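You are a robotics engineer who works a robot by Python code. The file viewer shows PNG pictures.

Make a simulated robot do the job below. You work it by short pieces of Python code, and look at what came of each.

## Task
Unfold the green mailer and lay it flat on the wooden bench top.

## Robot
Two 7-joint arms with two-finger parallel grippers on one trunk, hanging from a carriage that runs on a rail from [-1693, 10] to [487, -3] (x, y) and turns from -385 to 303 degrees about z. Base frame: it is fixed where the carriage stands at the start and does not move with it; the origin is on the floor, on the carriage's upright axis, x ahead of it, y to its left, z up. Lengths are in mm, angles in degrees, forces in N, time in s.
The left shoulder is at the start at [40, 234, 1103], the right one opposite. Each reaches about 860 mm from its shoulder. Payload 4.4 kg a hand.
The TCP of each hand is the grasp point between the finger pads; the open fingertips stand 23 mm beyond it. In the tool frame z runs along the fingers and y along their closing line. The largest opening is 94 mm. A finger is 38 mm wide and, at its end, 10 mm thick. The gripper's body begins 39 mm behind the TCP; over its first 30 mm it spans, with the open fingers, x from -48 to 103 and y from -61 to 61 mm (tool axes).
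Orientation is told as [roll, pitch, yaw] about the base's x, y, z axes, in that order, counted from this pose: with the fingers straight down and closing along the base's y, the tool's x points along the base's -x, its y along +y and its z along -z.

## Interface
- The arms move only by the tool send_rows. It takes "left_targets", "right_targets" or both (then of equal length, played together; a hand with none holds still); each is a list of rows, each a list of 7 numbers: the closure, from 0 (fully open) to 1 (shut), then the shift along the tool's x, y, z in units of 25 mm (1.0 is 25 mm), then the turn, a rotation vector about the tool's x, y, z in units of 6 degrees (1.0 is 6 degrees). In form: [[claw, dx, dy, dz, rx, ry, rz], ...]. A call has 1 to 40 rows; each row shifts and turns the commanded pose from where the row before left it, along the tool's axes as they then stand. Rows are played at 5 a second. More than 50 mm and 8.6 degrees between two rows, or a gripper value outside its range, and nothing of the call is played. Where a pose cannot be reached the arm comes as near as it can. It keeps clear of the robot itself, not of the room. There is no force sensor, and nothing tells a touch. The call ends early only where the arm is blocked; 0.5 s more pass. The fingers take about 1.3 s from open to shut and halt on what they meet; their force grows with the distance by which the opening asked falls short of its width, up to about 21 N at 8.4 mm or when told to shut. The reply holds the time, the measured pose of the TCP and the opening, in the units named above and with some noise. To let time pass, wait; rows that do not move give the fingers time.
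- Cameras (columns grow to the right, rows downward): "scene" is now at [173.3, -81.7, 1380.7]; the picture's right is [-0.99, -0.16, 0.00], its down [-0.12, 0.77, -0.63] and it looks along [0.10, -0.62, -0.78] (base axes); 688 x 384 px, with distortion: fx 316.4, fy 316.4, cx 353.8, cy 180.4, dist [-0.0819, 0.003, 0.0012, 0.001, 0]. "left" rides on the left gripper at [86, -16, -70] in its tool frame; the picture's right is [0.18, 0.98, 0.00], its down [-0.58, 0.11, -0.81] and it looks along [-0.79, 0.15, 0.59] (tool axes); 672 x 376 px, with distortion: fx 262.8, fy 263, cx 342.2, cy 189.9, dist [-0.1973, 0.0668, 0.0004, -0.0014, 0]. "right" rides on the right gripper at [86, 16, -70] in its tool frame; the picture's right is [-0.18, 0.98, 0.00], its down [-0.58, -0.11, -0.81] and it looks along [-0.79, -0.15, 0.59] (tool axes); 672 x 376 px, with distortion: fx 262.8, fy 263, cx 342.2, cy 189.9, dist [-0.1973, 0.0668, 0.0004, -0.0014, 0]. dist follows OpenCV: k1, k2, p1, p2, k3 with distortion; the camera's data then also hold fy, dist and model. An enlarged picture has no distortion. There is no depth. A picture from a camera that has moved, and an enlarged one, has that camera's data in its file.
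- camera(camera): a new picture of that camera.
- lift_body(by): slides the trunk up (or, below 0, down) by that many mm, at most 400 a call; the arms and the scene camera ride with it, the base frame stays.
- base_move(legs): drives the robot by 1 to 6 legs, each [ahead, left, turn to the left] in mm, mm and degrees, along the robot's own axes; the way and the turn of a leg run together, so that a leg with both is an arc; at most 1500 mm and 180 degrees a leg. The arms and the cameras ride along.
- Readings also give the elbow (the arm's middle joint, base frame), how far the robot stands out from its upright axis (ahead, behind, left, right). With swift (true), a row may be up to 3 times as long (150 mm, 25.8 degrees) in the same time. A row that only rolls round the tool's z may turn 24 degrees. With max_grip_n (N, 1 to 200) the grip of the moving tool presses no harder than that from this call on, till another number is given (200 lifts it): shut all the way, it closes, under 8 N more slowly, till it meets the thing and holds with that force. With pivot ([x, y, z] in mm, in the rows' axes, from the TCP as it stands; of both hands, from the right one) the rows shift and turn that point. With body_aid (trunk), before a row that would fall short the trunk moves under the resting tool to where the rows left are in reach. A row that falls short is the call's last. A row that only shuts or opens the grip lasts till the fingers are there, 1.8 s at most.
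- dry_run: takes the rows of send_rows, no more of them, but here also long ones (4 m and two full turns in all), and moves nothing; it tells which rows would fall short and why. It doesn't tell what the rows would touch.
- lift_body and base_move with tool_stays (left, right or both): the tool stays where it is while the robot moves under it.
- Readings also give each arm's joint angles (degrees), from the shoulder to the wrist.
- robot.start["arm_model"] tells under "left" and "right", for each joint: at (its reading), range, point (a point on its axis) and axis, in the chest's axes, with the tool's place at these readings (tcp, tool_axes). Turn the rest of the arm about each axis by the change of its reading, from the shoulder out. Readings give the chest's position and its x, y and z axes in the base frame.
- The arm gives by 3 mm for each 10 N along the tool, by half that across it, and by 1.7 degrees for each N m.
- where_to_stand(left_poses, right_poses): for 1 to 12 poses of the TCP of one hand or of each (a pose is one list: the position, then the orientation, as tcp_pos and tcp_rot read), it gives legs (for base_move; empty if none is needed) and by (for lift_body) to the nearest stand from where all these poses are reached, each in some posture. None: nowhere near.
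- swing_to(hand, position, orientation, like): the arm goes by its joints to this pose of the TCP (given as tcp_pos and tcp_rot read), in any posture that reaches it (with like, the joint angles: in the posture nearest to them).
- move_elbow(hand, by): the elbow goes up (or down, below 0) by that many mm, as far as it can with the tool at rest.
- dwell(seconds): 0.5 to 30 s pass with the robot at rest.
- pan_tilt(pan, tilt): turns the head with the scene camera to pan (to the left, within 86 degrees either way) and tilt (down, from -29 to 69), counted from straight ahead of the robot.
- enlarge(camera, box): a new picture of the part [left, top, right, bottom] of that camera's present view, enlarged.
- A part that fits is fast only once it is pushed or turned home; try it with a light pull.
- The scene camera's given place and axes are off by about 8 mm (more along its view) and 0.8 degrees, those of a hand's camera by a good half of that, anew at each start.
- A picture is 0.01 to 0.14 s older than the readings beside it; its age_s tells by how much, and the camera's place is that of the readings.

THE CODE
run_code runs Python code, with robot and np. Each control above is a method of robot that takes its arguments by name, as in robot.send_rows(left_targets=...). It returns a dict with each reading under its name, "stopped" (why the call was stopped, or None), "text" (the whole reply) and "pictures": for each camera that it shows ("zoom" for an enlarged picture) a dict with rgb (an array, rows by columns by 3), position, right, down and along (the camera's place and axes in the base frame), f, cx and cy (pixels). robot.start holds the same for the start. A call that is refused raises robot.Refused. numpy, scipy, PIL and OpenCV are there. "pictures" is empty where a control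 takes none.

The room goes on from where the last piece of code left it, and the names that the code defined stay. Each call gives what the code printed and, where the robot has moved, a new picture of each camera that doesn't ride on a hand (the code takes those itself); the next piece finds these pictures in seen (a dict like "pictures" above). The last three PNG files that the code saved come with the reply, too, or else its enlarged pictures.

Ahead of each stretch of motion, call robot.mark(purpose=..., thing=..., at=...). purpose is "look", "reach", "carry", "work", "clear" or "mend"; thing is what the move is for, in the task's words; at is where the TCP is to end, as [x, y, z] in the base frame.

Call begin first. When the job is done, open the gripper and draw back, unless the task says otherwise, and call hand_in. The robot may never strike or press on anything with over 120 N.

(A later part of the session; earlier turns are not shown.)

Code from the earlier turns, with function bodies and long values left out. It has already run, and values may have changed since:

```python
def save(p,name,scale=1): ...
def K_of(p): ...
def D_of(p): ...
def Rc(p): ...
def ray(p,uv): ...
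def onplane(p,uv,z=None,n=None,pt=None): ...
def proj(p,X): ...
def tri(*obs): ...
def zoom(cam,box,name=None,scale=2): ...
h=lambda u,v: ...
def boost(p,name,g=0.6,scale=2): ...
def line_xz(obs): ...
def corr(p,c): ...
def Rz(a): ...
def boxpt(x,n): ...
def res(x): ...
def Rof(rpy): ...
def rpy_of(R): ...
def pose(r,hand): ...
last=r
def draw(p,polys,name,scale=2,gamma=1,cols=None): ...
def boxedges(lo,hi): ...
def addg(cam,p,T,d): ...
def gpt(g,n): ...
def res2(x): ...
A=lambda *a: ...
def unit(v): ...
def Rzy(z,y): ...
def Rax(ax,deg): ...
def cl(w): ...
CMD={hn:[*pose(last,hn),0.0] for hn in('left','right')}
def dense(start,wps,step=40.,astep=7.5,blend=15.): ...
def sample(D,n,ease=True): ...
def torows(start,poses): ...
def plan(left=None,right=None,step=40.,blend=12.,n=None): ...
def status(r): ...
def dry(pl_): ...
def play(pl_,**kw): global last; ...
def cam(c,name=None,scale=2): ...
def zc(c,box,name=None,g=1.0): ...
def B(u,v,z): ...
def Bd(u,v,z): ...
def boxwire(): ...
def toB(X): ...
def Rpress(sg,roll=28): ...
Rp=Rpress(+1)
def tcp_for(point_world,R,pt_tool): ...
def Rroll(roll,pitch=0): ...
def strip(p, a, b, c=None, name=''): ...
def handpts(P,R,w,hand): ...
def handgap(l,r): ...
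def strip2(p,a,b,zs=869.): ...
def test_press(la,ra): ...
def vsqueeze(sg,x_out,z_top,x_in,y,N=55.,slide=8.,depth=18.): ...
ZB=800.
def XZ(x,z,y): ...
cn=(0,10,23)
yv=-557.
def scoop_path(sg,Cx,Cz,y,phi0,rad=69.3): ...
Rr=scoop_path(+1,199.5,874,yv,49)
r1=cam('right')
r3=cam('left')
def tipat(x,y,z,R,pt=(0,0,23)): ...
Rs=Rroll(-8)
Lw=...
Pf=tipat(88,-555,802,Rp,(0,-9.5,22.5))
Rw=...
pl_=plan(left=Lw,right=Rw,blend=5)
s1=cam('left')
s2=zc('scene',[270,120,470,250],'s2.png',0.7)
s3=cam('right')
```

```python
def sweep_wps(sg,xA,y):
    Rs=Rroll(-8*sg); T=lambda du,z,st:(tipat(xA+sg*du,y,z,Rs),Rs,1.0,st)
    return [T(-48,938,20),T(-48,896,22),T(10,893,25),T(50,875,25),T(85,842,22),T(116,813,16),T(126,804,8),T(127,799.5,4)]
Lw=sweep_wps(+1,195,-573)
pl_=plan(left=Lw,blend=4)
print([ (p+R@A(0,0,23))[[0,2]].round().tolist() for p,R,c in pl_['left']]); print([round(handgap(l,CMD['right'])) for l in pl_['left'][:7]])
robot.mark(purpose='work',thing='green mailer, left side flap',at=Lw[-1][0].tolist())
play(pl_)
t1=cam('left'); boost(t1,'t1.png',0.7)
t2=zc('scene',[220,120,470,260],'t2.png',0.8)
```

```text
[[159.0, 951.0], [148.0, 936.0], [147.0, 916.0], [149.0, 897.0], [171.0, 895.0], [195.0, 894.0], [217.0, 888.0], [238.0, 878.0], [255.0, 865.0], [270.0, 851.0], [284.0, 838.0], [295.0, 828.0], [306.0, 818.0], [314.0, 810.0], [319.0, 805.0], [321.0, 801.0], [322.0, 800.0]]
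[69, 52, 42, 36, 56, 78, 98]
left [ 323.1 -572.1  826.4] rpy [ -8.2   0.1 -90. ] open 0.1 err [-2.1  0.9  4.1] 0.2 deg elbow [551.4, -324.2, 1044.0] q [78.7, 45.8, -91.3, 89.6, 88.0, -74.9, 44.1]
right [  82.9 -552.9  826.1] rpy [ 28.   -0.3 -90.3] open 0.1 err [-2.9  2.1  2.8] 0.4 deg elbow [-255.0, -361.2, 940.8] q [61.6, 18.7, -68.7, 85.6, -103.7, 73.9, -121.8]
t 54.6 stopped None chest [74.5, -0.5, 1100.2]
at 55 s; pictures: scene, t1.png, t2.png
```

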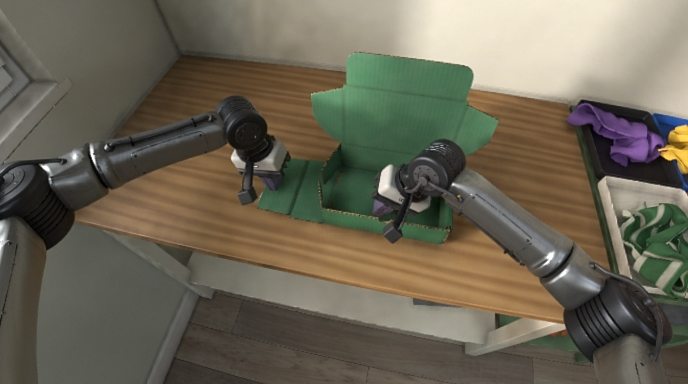

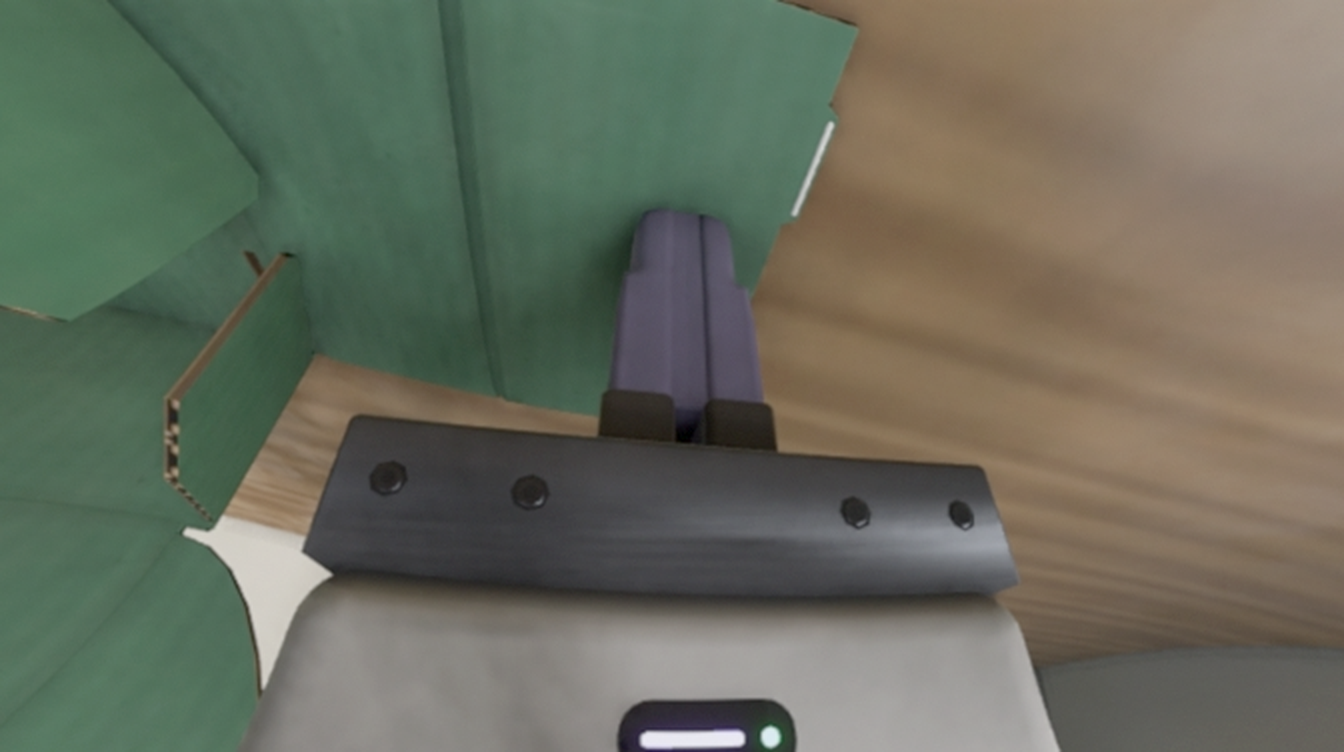

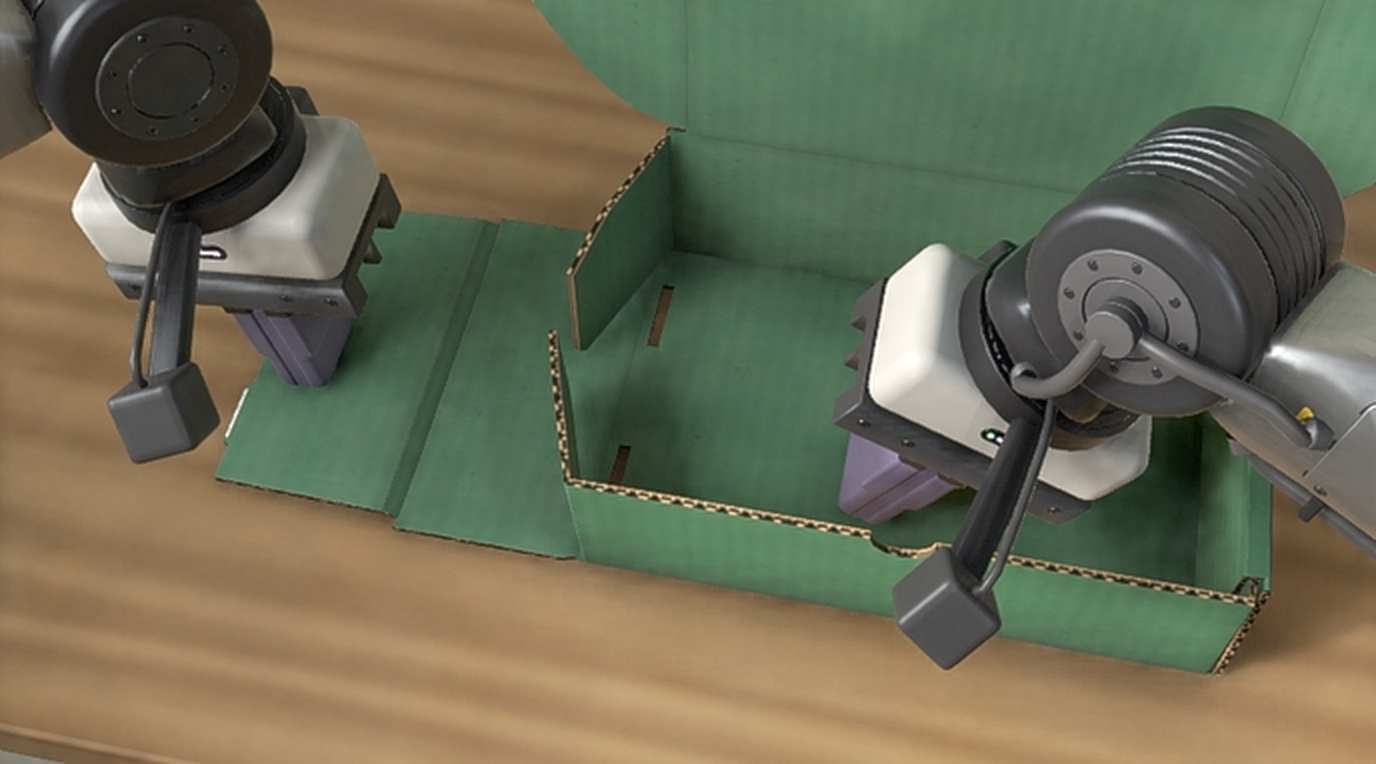

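```python
BC=A(77,-576,ZB)
Ra=Rroll(55); Rv=Rroll(-40)
Pa=tcp_for(A(-42,-573,870.5),Ra,(0,0,23)); Pa0=Pa-Ra[:,2]*12
Pv=tcp_for(A(-32.5,-574,853),Rv,(0,-9.3,22.3)); Pv0=Pv+A(10,0,0)
Lw=[(CMD['left'][0]+A(0,0,30),Rs,1.0,16),(tipat(290,-572,905,Rroll(-12)),Rroll(-12),1.0,35),(tipat(170,-572,915,Rroll(-26)),Rroll(-26),1.0,45),(Pv0+A(30,0,14),Rv,1.0,40),(Pv0,Rv,1.0,16)]
Rw=[(CMD['right'][0]+A(0,0,25),Rp,1.0,18),(tipat(60,-560,895,Rroll(34)),Rroll(34),1.0,35),(tipat(-35,-570,903,Rroll(48)),Rroll(48),1.0,35),(Pa0+A(-8,0,9),Ra,1.0,15),(Pa0,Ra,1.0,5)]
pl_=plan(left=Lw,right=Rw,blend=6)
for l,r_ in zip(pl_['left'],pl_['right']):
    Hr=handpts(r_[0],r_[1],0,'right'); m=(Hr[:,0]>-46)&(Hr[:,0]<-28)&(Hr[:,1]<-495)
    print(l[0]+l[1]@A(0,0,23),r_[0]+r_[1]@A(0,0,23),round(handgap(l,r_)),Hr[m,2].min().round() if m.any() else None)
dry(pl_)
```

```text
[ 322.  -573.   807.4] [  96.6 -555.   810.6] 177 932.0
[ 321.8 -573.   823.2] [  95.9 -555.1  825.7] 178 941.0
[ 313.7 -572.7  849. ] [  84.4 -556.7  850.4] 185 951.0
[ 300.1 -572.3  881.2] [  70.2 -558.6  876.3] 191 946.0
[ 277.8 -572.   905.9] [  52.  -560.8  895.4] 194 929.0
[ 231.3 -572.   909.7] [  23.9 -563.8  897.9] 188 924.0
[ 184.9 -572.   913.7] [  -4.3 -566.8  900.3] 173 907.0
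[ 144.1 -572.3  905.9] [ -32.4 -569.7  902. ] 161 895.0
[ 105.9 -572.8  892.5] [ -43.8 -571.1  897. ] 135 897.0
[  67.8 -573.3  879.1] [ -53.1 -572.2  890.6] 108 None
[  29.7 -573.8  865.9] [ -56.3 -572.8  884.9] 75 None
[   5.7 -574.   856.5] [ -55.2 -572.9  882. ] 55 None
[  -8.7 -574.   849.8] [ -53.1 -573.   878.9] 43 None
[ -15.8 -574.   846.5] [ -51.8 -573.   877.4] 37 None
DRY 14 rows: every row is in reach
at 55 s; pictures: scene
```

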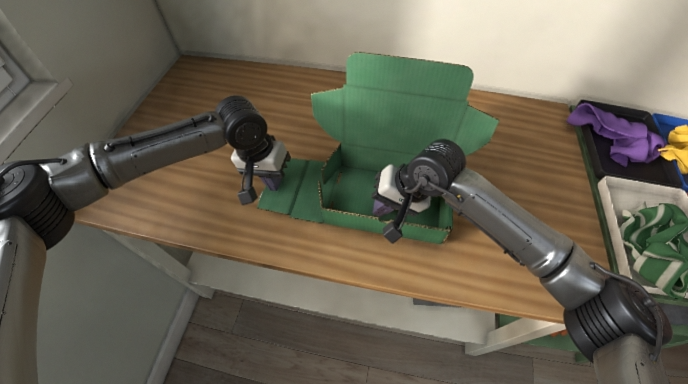

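```python
robot.mark(purpose='reach',thing='green mailer, right side wall',at=Pv.tolist())
play(pl_)
u1=cam('left'); draw(u1,boxwire(),'u1.png',gamma=0.6)
u2=cam('right'); draw(u2,boxwire(),'u2.png',gamma=0.6)
u3=zc('scene',[230,120,510,270]); draw(u3,boxwire(),'u3.png',gamma=0.8)
```

```text
left [  -0.8 -573.6  866.3] rpy [-39.9  -0.1 -90. ] open 0.1 err [0.2 0.4 2.2] 0.1 deg elbow [379.0, -397.4, 1000.0] q [73.3, 16.1, -82.7, 79.2, 94.8, -54.7, 56.0]
right [ -71.  -573.   890.5] rpy [ 54.8   0.  -90. ] open 0.1 err [-0.3  0.  -0.1] 0.2 deg elbow [-368.4, -292.3, 925.9] q [52.1, 36.7, -48.6, 87.5, -76.2, 70.5, -147.4]
t 58.0 stopped None chest [74.0, 0.1, 1103.3]
at 58 s; pictures: scene, u1.png, u2.png, u3.png
```

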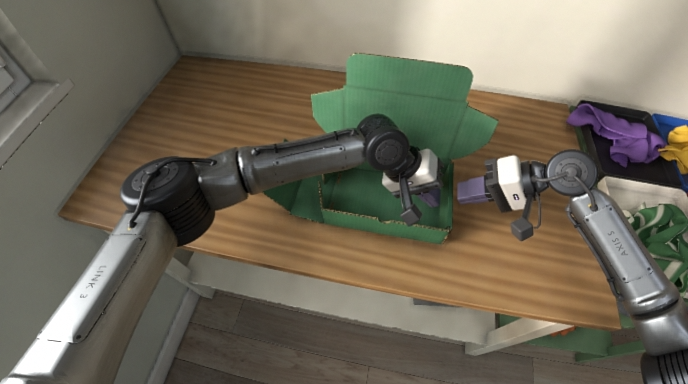

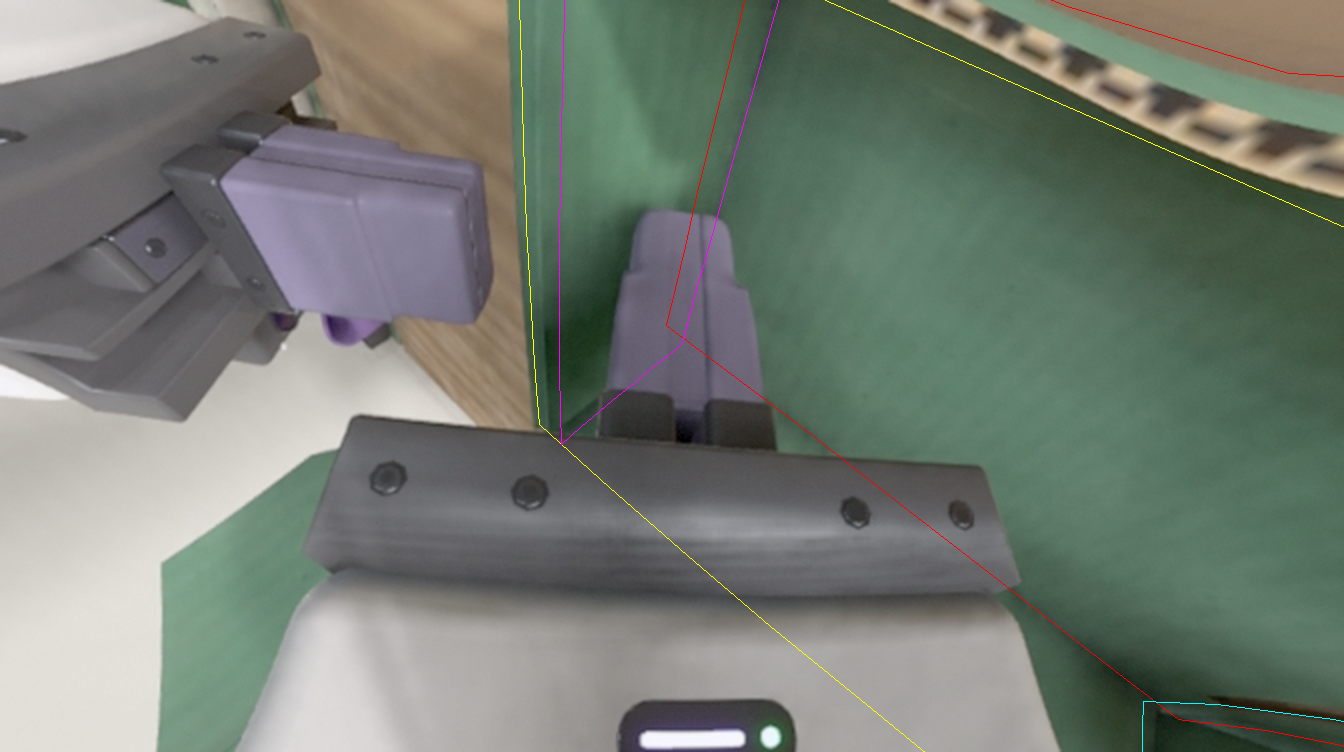

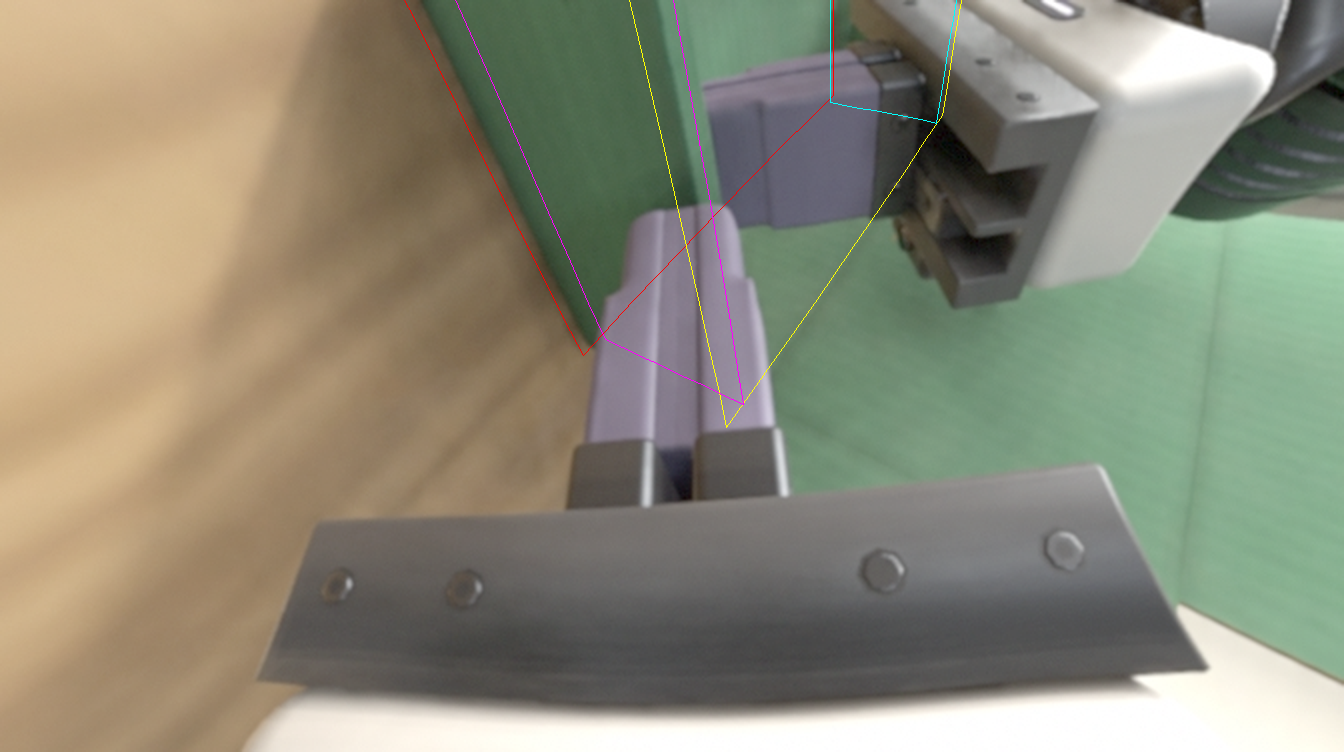

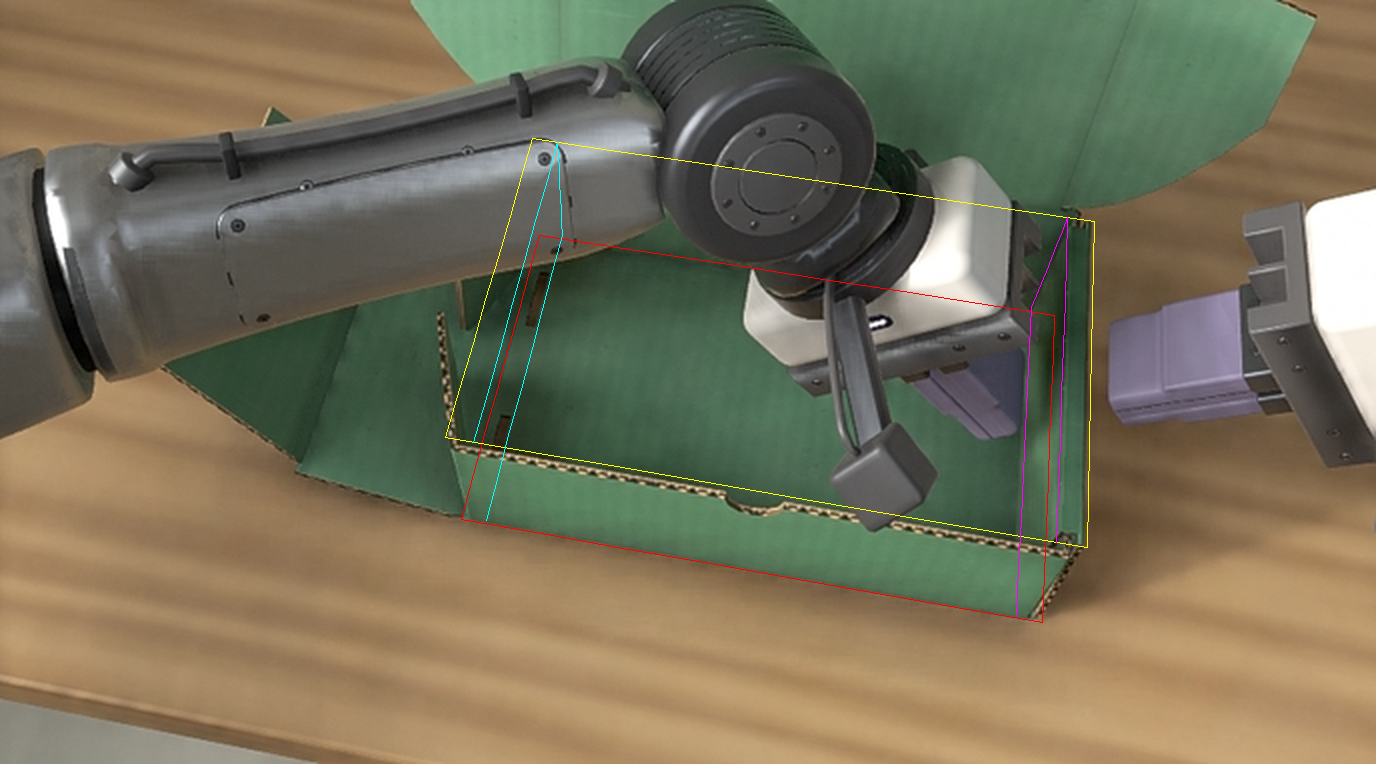

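```python
print('outer top',line_xz([(u2,h(659,5)),(u2,h(692,170)),(u1,h(510,5)),(u1,h(522,250))]))
print('inner top',line_xz([(u2,h(690,5)),(u2,h(720,190)),(u1,h(538,5)),(u1,h(544,250))]))
print('scene',onplane(u3,h(1036,619),801),onplane(u3,h(1081,548),871.5))
for n,q in dict(A=(465,517),B=(298,471),E=(165,368)).items(): print(n,onplane(u3,h(*q),n=[0,1,0],pt=[0,-501.5 if n!='E' else -507,0]))
v1=zc('scene',[262,185,328,228],'v1.png',0.7)
v2=zc('right',[300,0,400,110],'v2.png',0.6)
v3=zc('left',[230,0,400,120],'v3.png',0.6)
```

```text
outer top (array([-40.5, 873.7]), array([-0. ,  0. ,  0.1, -0.1]))
inner top (array([-32.8, 874. ]), array([-0. ,  0. ,  0.4, -0.4]))
scene [ -40.1 -501.2  801. ] [ -40.3 -499.2  871.5]
A [ 195.6 -501.5  800.8]
B [ 265.6 -501.5  816.5]
E [ 310.6 -507.   875. ]
at 58 s; pictures: v1.png, v2.png, v3.png
```

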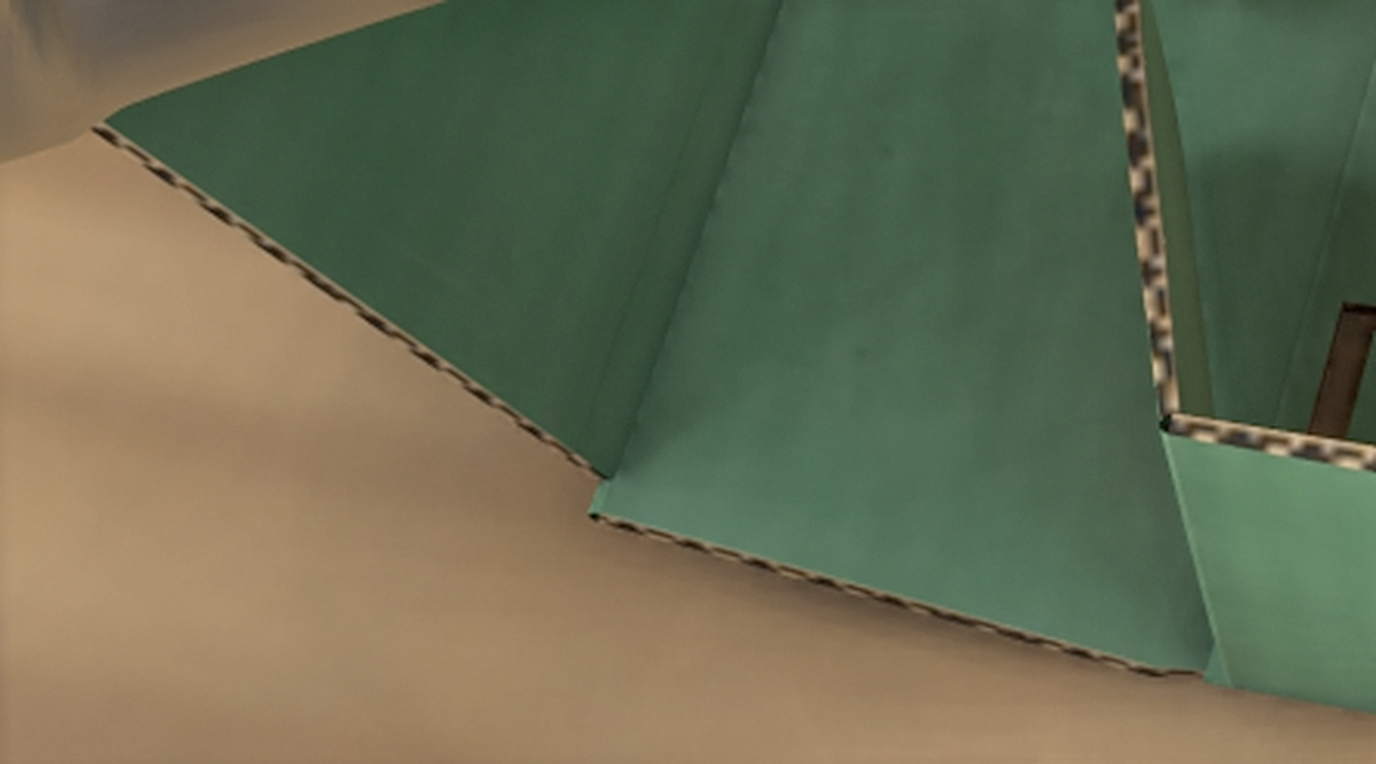

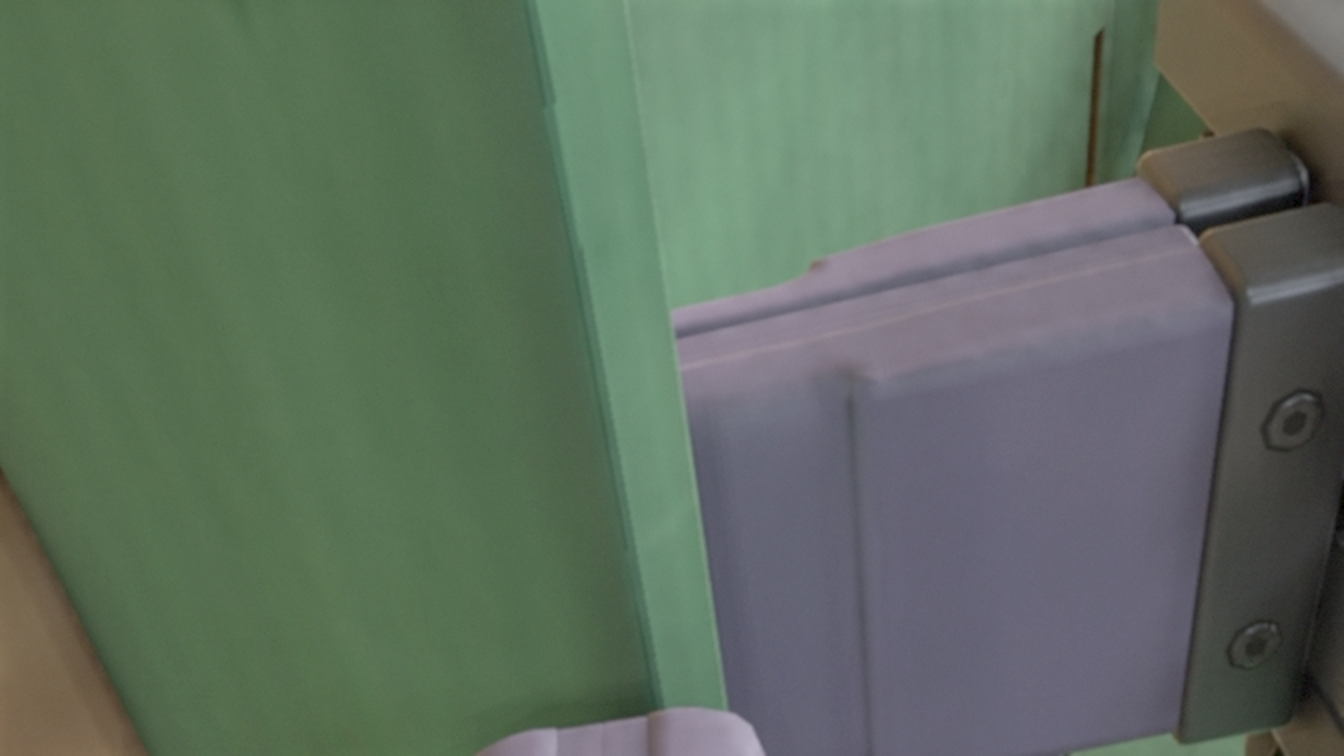

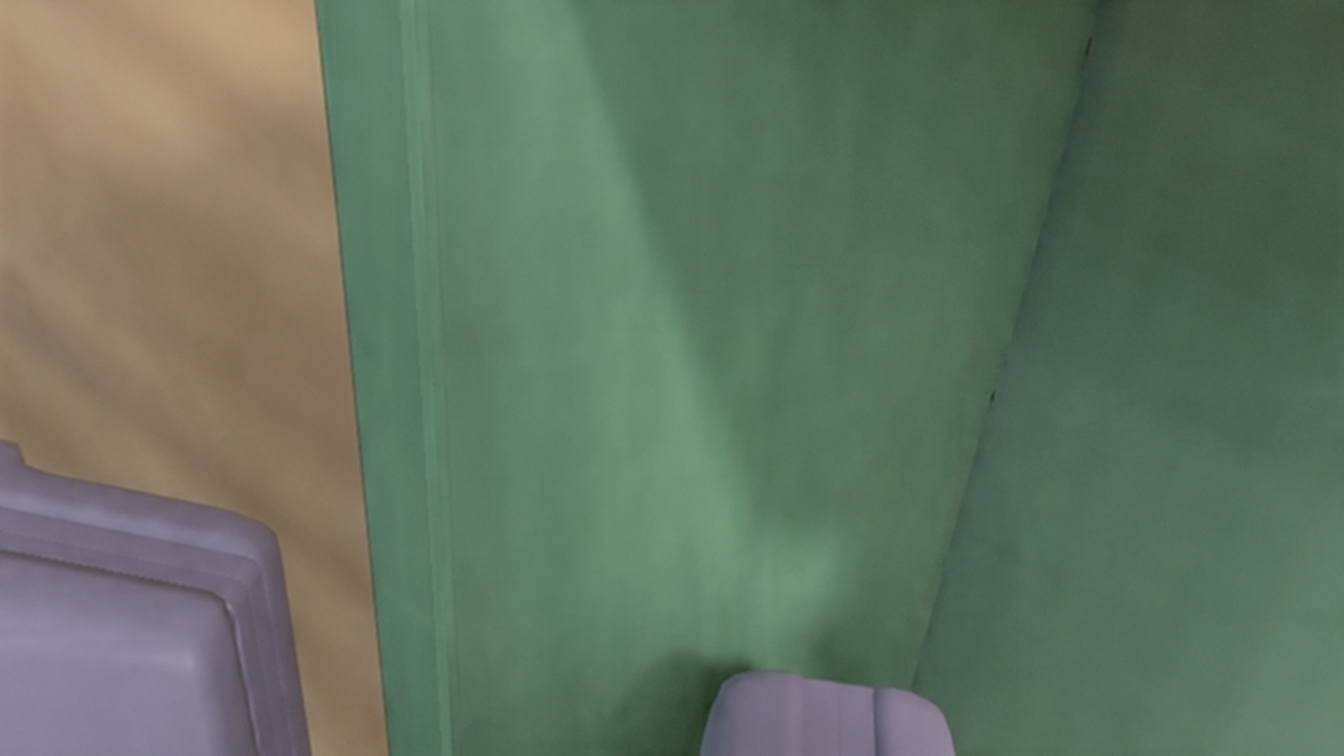

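```python
def vsqueeze(sg,x_out,z_top,x_in,y,depth=19.):
    Ra=Rroll(-55*sg); Rv=Rroll(40*sg)
    Pa=tcp_for(A(x_out,y,z_top-1.5),Ra,(0,0,23)); Pv=tcp_for(A(x_in,y,z_top-depth),Rv,(0,9.3*sg,22.3))
    oa=A(-19*sg,0,-13.9); ov=A(12.2*sg,0,6.5)
    an,dr=('left','right') if sg>0 else ('right','left')
    a0_,v0=CMD[an][0],CMD[dr][0]
    fs=((.05,0),(.25,0),(.45,0),(.65,.05),(.82,.12),(.93,.25),(1,.42),(1,.6),(1,.78),(1,.92),(1,1))
    Aa=[(a0_+(Pa-a0_)*f,Ra,1.0) for f in(.4,.8)]+[(Pa+oa*f,Ra,1.0) for f,g in fs]
    Vv=[(v0+(Pv-v0)*f,Rv,1.0) for f in(.4,.8)]+[(Pv+ov*f+A(0,0,13.5*g),Rv,1.0) for f,g in fs]
    return {an:Aa,dr:Vv},Pa,Pv
pl_,Pa,Pv=vsqueeze(-1,-41,873,-32,-573.5)
robot.mark(purpose='work',thing='green mailer, right inner wall',at=(Pv+A(0,0,9)).tolist())
play(pl_)
print(Pa,Pv)
w1_=zc('left',[230,0,430,150],'w1.png',0.6)
w2_=zc('scene',[425,210,465,240],'w2.png',0.6)
```

```text
left [ -11.2 -575.8  874.2] rpy [-37.5   0.1 -89.5] open 0.1 err [ 11.5  -2.3 -10.9] 2.6 deg elbow [367.2, -401.5, 1010.8] q [74.9, 14.1, -83.1, 77.9, 93.6, -56.9, 58.5]
right [ -55.4 -578.   885.7] rpy [ 55.4  -0.3 -90.1] open 0.1 err [-14.6  -4.5  14.9] 0.5 deg elbow [-360.5, -300.5, 920.9] q [52.0, 34.8, -49.0, 86.6, -77.2, 69.4, -147.3]
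t 60.6 stopped None chest [75.8, -1.6, 1103.7]
[ -59.8 -573.5  884.7] [ -10.5 -573.5  865.1]
at 61 s; pictures: scene, w1.png, w2.png
```

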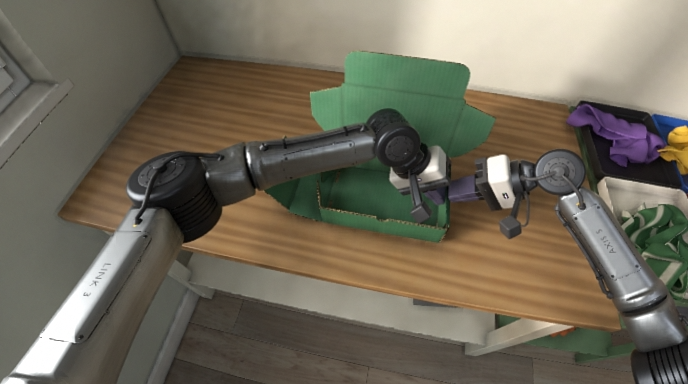

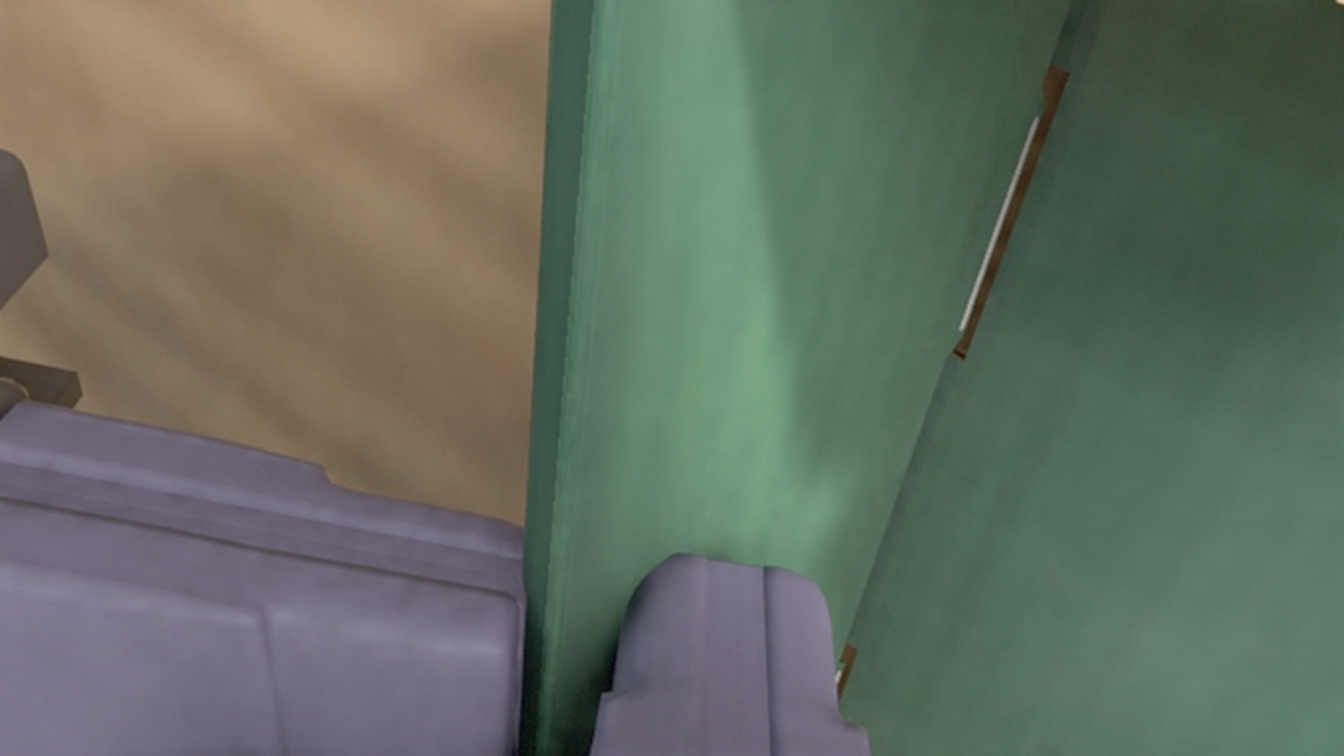

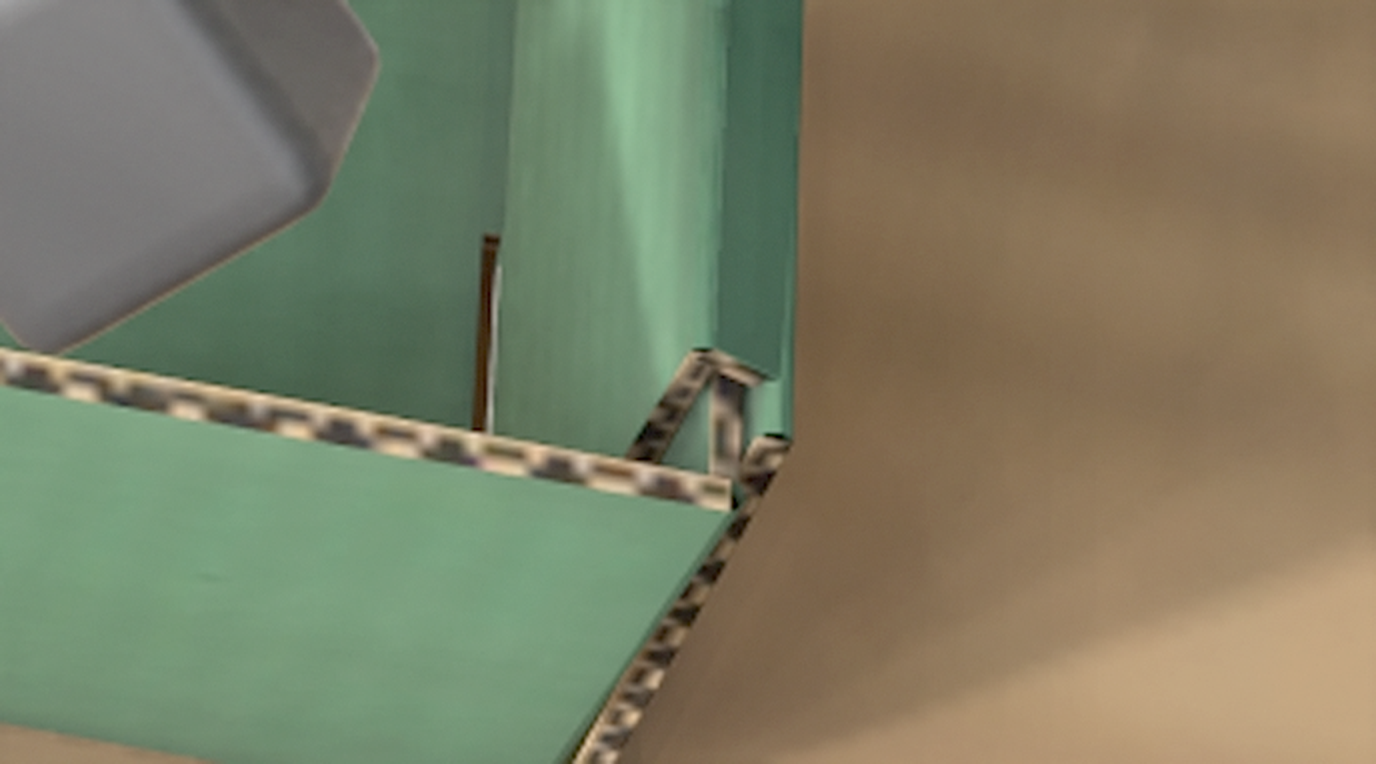

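```python
Pl=CMD['left'][0].copy(); Pr=CMD['right'][0].copy(); PLm,_=pose(last,'left'); PRm,_=pose(last,'right')
Re=PRm+A(-3,3,2.5); Le=PLm+A(1,1,1)
Rr=[(Pr+(Re-Pr)*f,Ra,1.0) for f in(.2,.45,.7,.9,1,1,1,1)]
R48m=Rroll(-44); Lend=tcp_for(A(22,-560,860),R48m,(0,-10,23))
L=[(Pl+(Le-Pl)*f,Rv,1.0) for f in(.2,.5,.8,1)]+sample(dense([Le,Rv,1.0],[(Le+A(20,4,3),Rv,1.0),(Lend,R48m,1.0)],blend=3),4)
robot.mark(purpose='clear',thing='green mailer, right inner wall',at=L[-1][0].tolist())
play({'left':L,'right':Rr})
x1=zc('scene',[290,140,490,260],'x1.png',0.7)
x2=cam('left'); boost(x2,'x2.png',0.6)
x3=cam('right'); boost(x3,'x3.png',0.6)
```

```text
left [  46.4 -559.8  870.9] rpy [-43.9   0.1 -89.9] open 0.1 err [1.2 0.2 1.3] 0.2 deg elbow [432.0, -380.7, 992.8] q [70.7, 24.5, -80.0, 87.4, 96.6, -53.1, 54.1]
right [ -59.7 -575.2  888.1] rpy [ 54.9  -0.2 -90. ] open 0.1 err [-1.3 -0.2 -0.1] 0.2 deg elbow [-362.0, -299.2, 923.9] q [52.3, 35.4, -49.1, 87.2, -77.1, 69.8, -146.8]
t 62.7 stopped None chest [74.4, -1.1, 1103.0]
at 63 s; pictures: scene, x1.png, x2.png, x3.png
```

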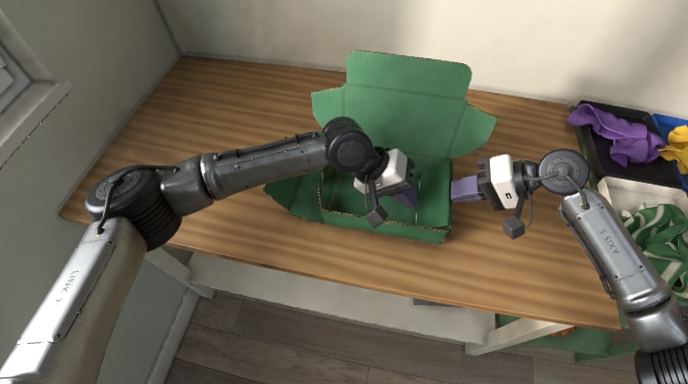

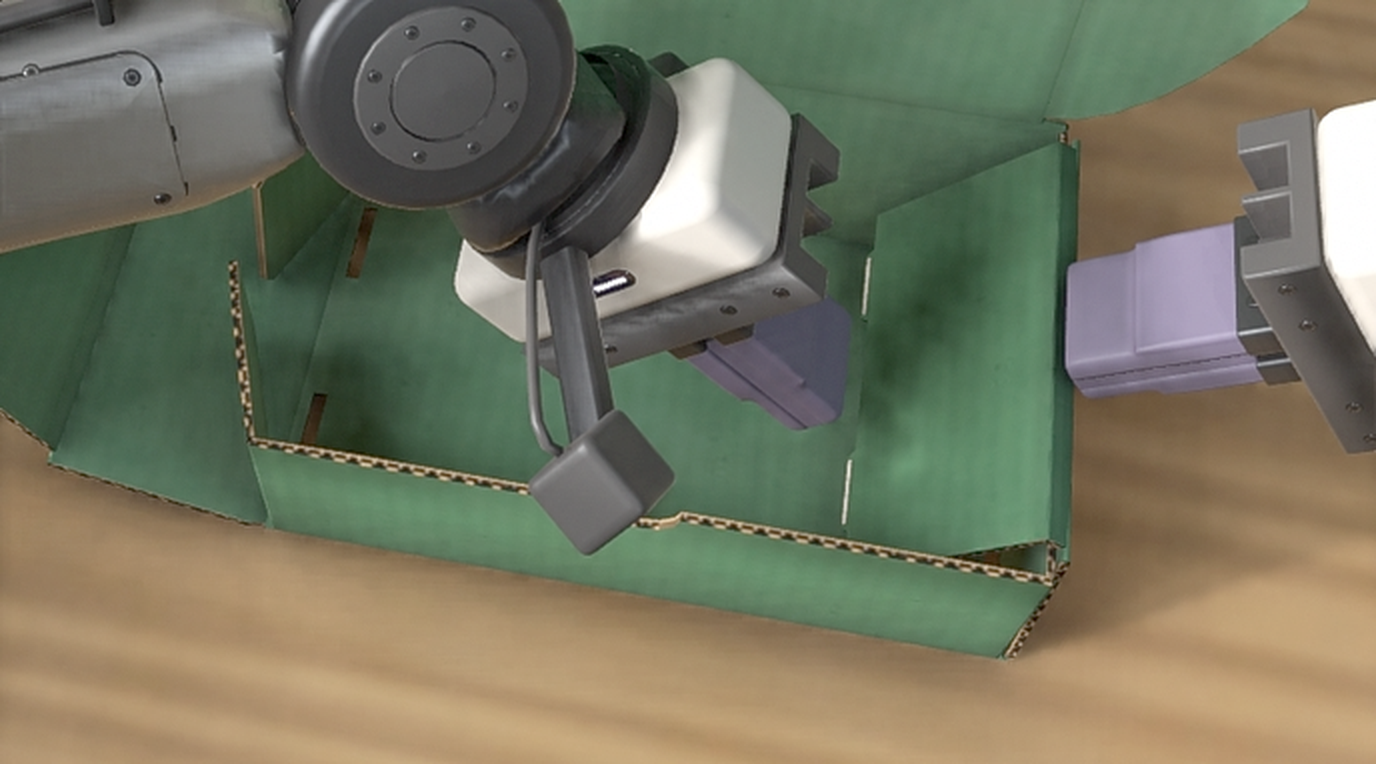

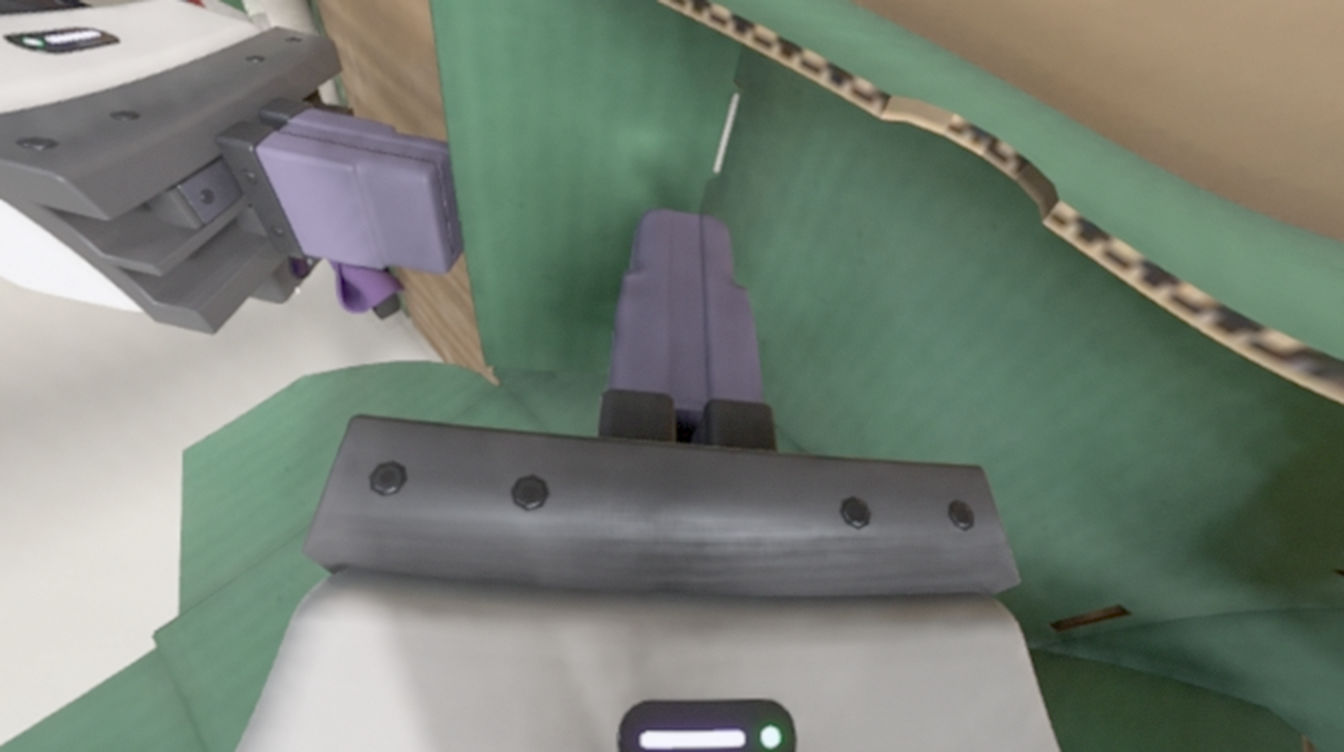

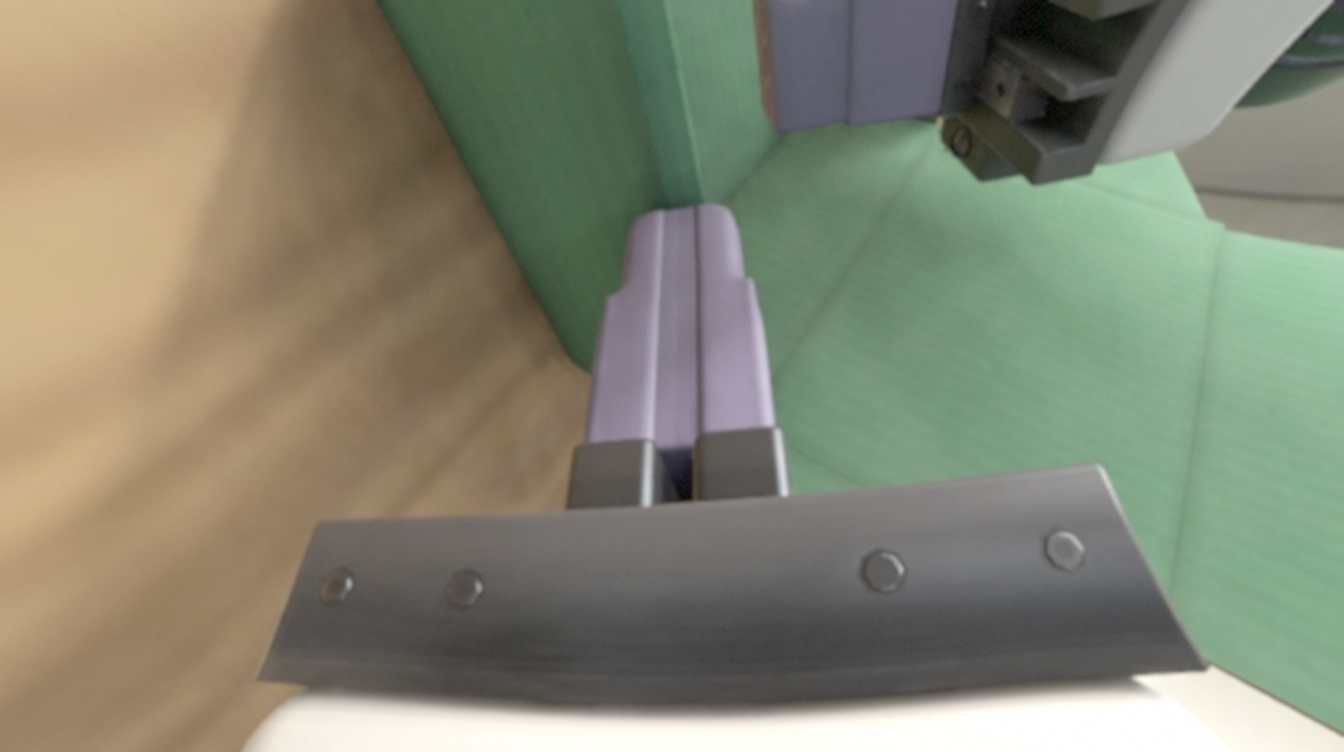

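```python
for a,b in(((844,522),(736,96)),((849,461),(716,171))): X,e=tri((x1,h(*a)),(x2,h(*b))); print('tab',X,e)
print('C top',line_xz([(x3,h(663,5)),(x3,h(698,190)),(x2,h(433,10)),(x2,h(450,150))]))
print('FLb',onplane(x1,h(268,526),801),'FRb',onplane(x1,h(1010,659),801),'outer top',onplane(x1,h(1071,563),871.5),onplane(x1,h(1080,142),871.5),'front top',onplane(x1,h(255,442),868),onplane(x1,h(1052,581),868))
```

```text
tab [  18.  -524.6  827.2] [0.1, 0.1]
tab [  18.3 -545.4  827.8] [0.2, 0.2]
C top (array([-32.1, 874.6]), array([-0.1,  0.1, -0.2,  0.2]))
FLb [ 196.3 -501.6  801. ] FRb [ -39.1 -501.3  801. ] outer top [ -40.  -500.5  871.5] [ -39.5 -650.   871.5] front top [ 193.  -496.1  868. ] [ -35.8 -495.8  868. ]
at 63 s; pictures: none, as the robot has not moved
```

```python
Rh=Rroll(25); Ph=tcp_for(A(-34,-574,876.5),Rh,(0,3,23)); R48=Rroll(-48); cnm=(0,-10,23); yv=-557.
Rw=[(CMD['right'][0]+A(-3,0,9),Rroll(48),1.0,10),(Ph+A(-2,0,9),Rh,1.0,10),(Ph+A(0,0,-4.5),Rh,1.0,6)]
Lw=[(tcp_for(A(27,yv,845),Rroll(-46),cnm),Rroll(-46),1.0,14),(tcp_for(A(27.5,yv,821),R48,cnm),R48,1.0,14),(tcp_for(A(8.5,yv,819),R48,cnm),R48,1.0,10)]
pl_=plan(left=Lw,right=Rw,blend=3,n=8)
print([(l[0]+l[1]@A(*cnm))[[0,2]].round().tolist() for l in pl_['left']])
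robot.mark(purpose='reach',thing='green mailer, right inner wall',at=Lw[-1][0].tolist())
play(pl_)
y4=zc('scene',[290,140,490,260],'y4.png',0.7)
y5=zc('right',[260,0,460,160],'y5.png',0.6)
```

```text
[[23.0, 856.0], [26.0, 847.0], [27.0, 838.0], [27.0, 828.0], [25.0, 821.0], [19.0, 820.0], [12.0, 819.0], [8.0, 819.0]]
left [  34.5 -554.1  826.1] rpy [-47.8  -0.1 -90. ] open 0.1 err [ 2.2  2.9 -0.9] 0.2 deg elbow [423.0, -370.5, 961.6] q [65.5, 23.0, -80.1, 84.7, 96.7, -47.7, 48.8]
right [ -47.1 -574.8  896.1] rpy [ 25.3  -0.2 -90.3] open 0.1 err [-0.7 -0.8  4.5] 0.5 deg elbow [-341.6, -345.6, 982.6] q [65.8, 32.4, -62.8, 89.8, -94.8, 83.1, -129.5]
t 64.7 stopped None chest [75.0, -1.5, 1104.2]
at 65 s; pictures: scene, y4.png, y5.png
```

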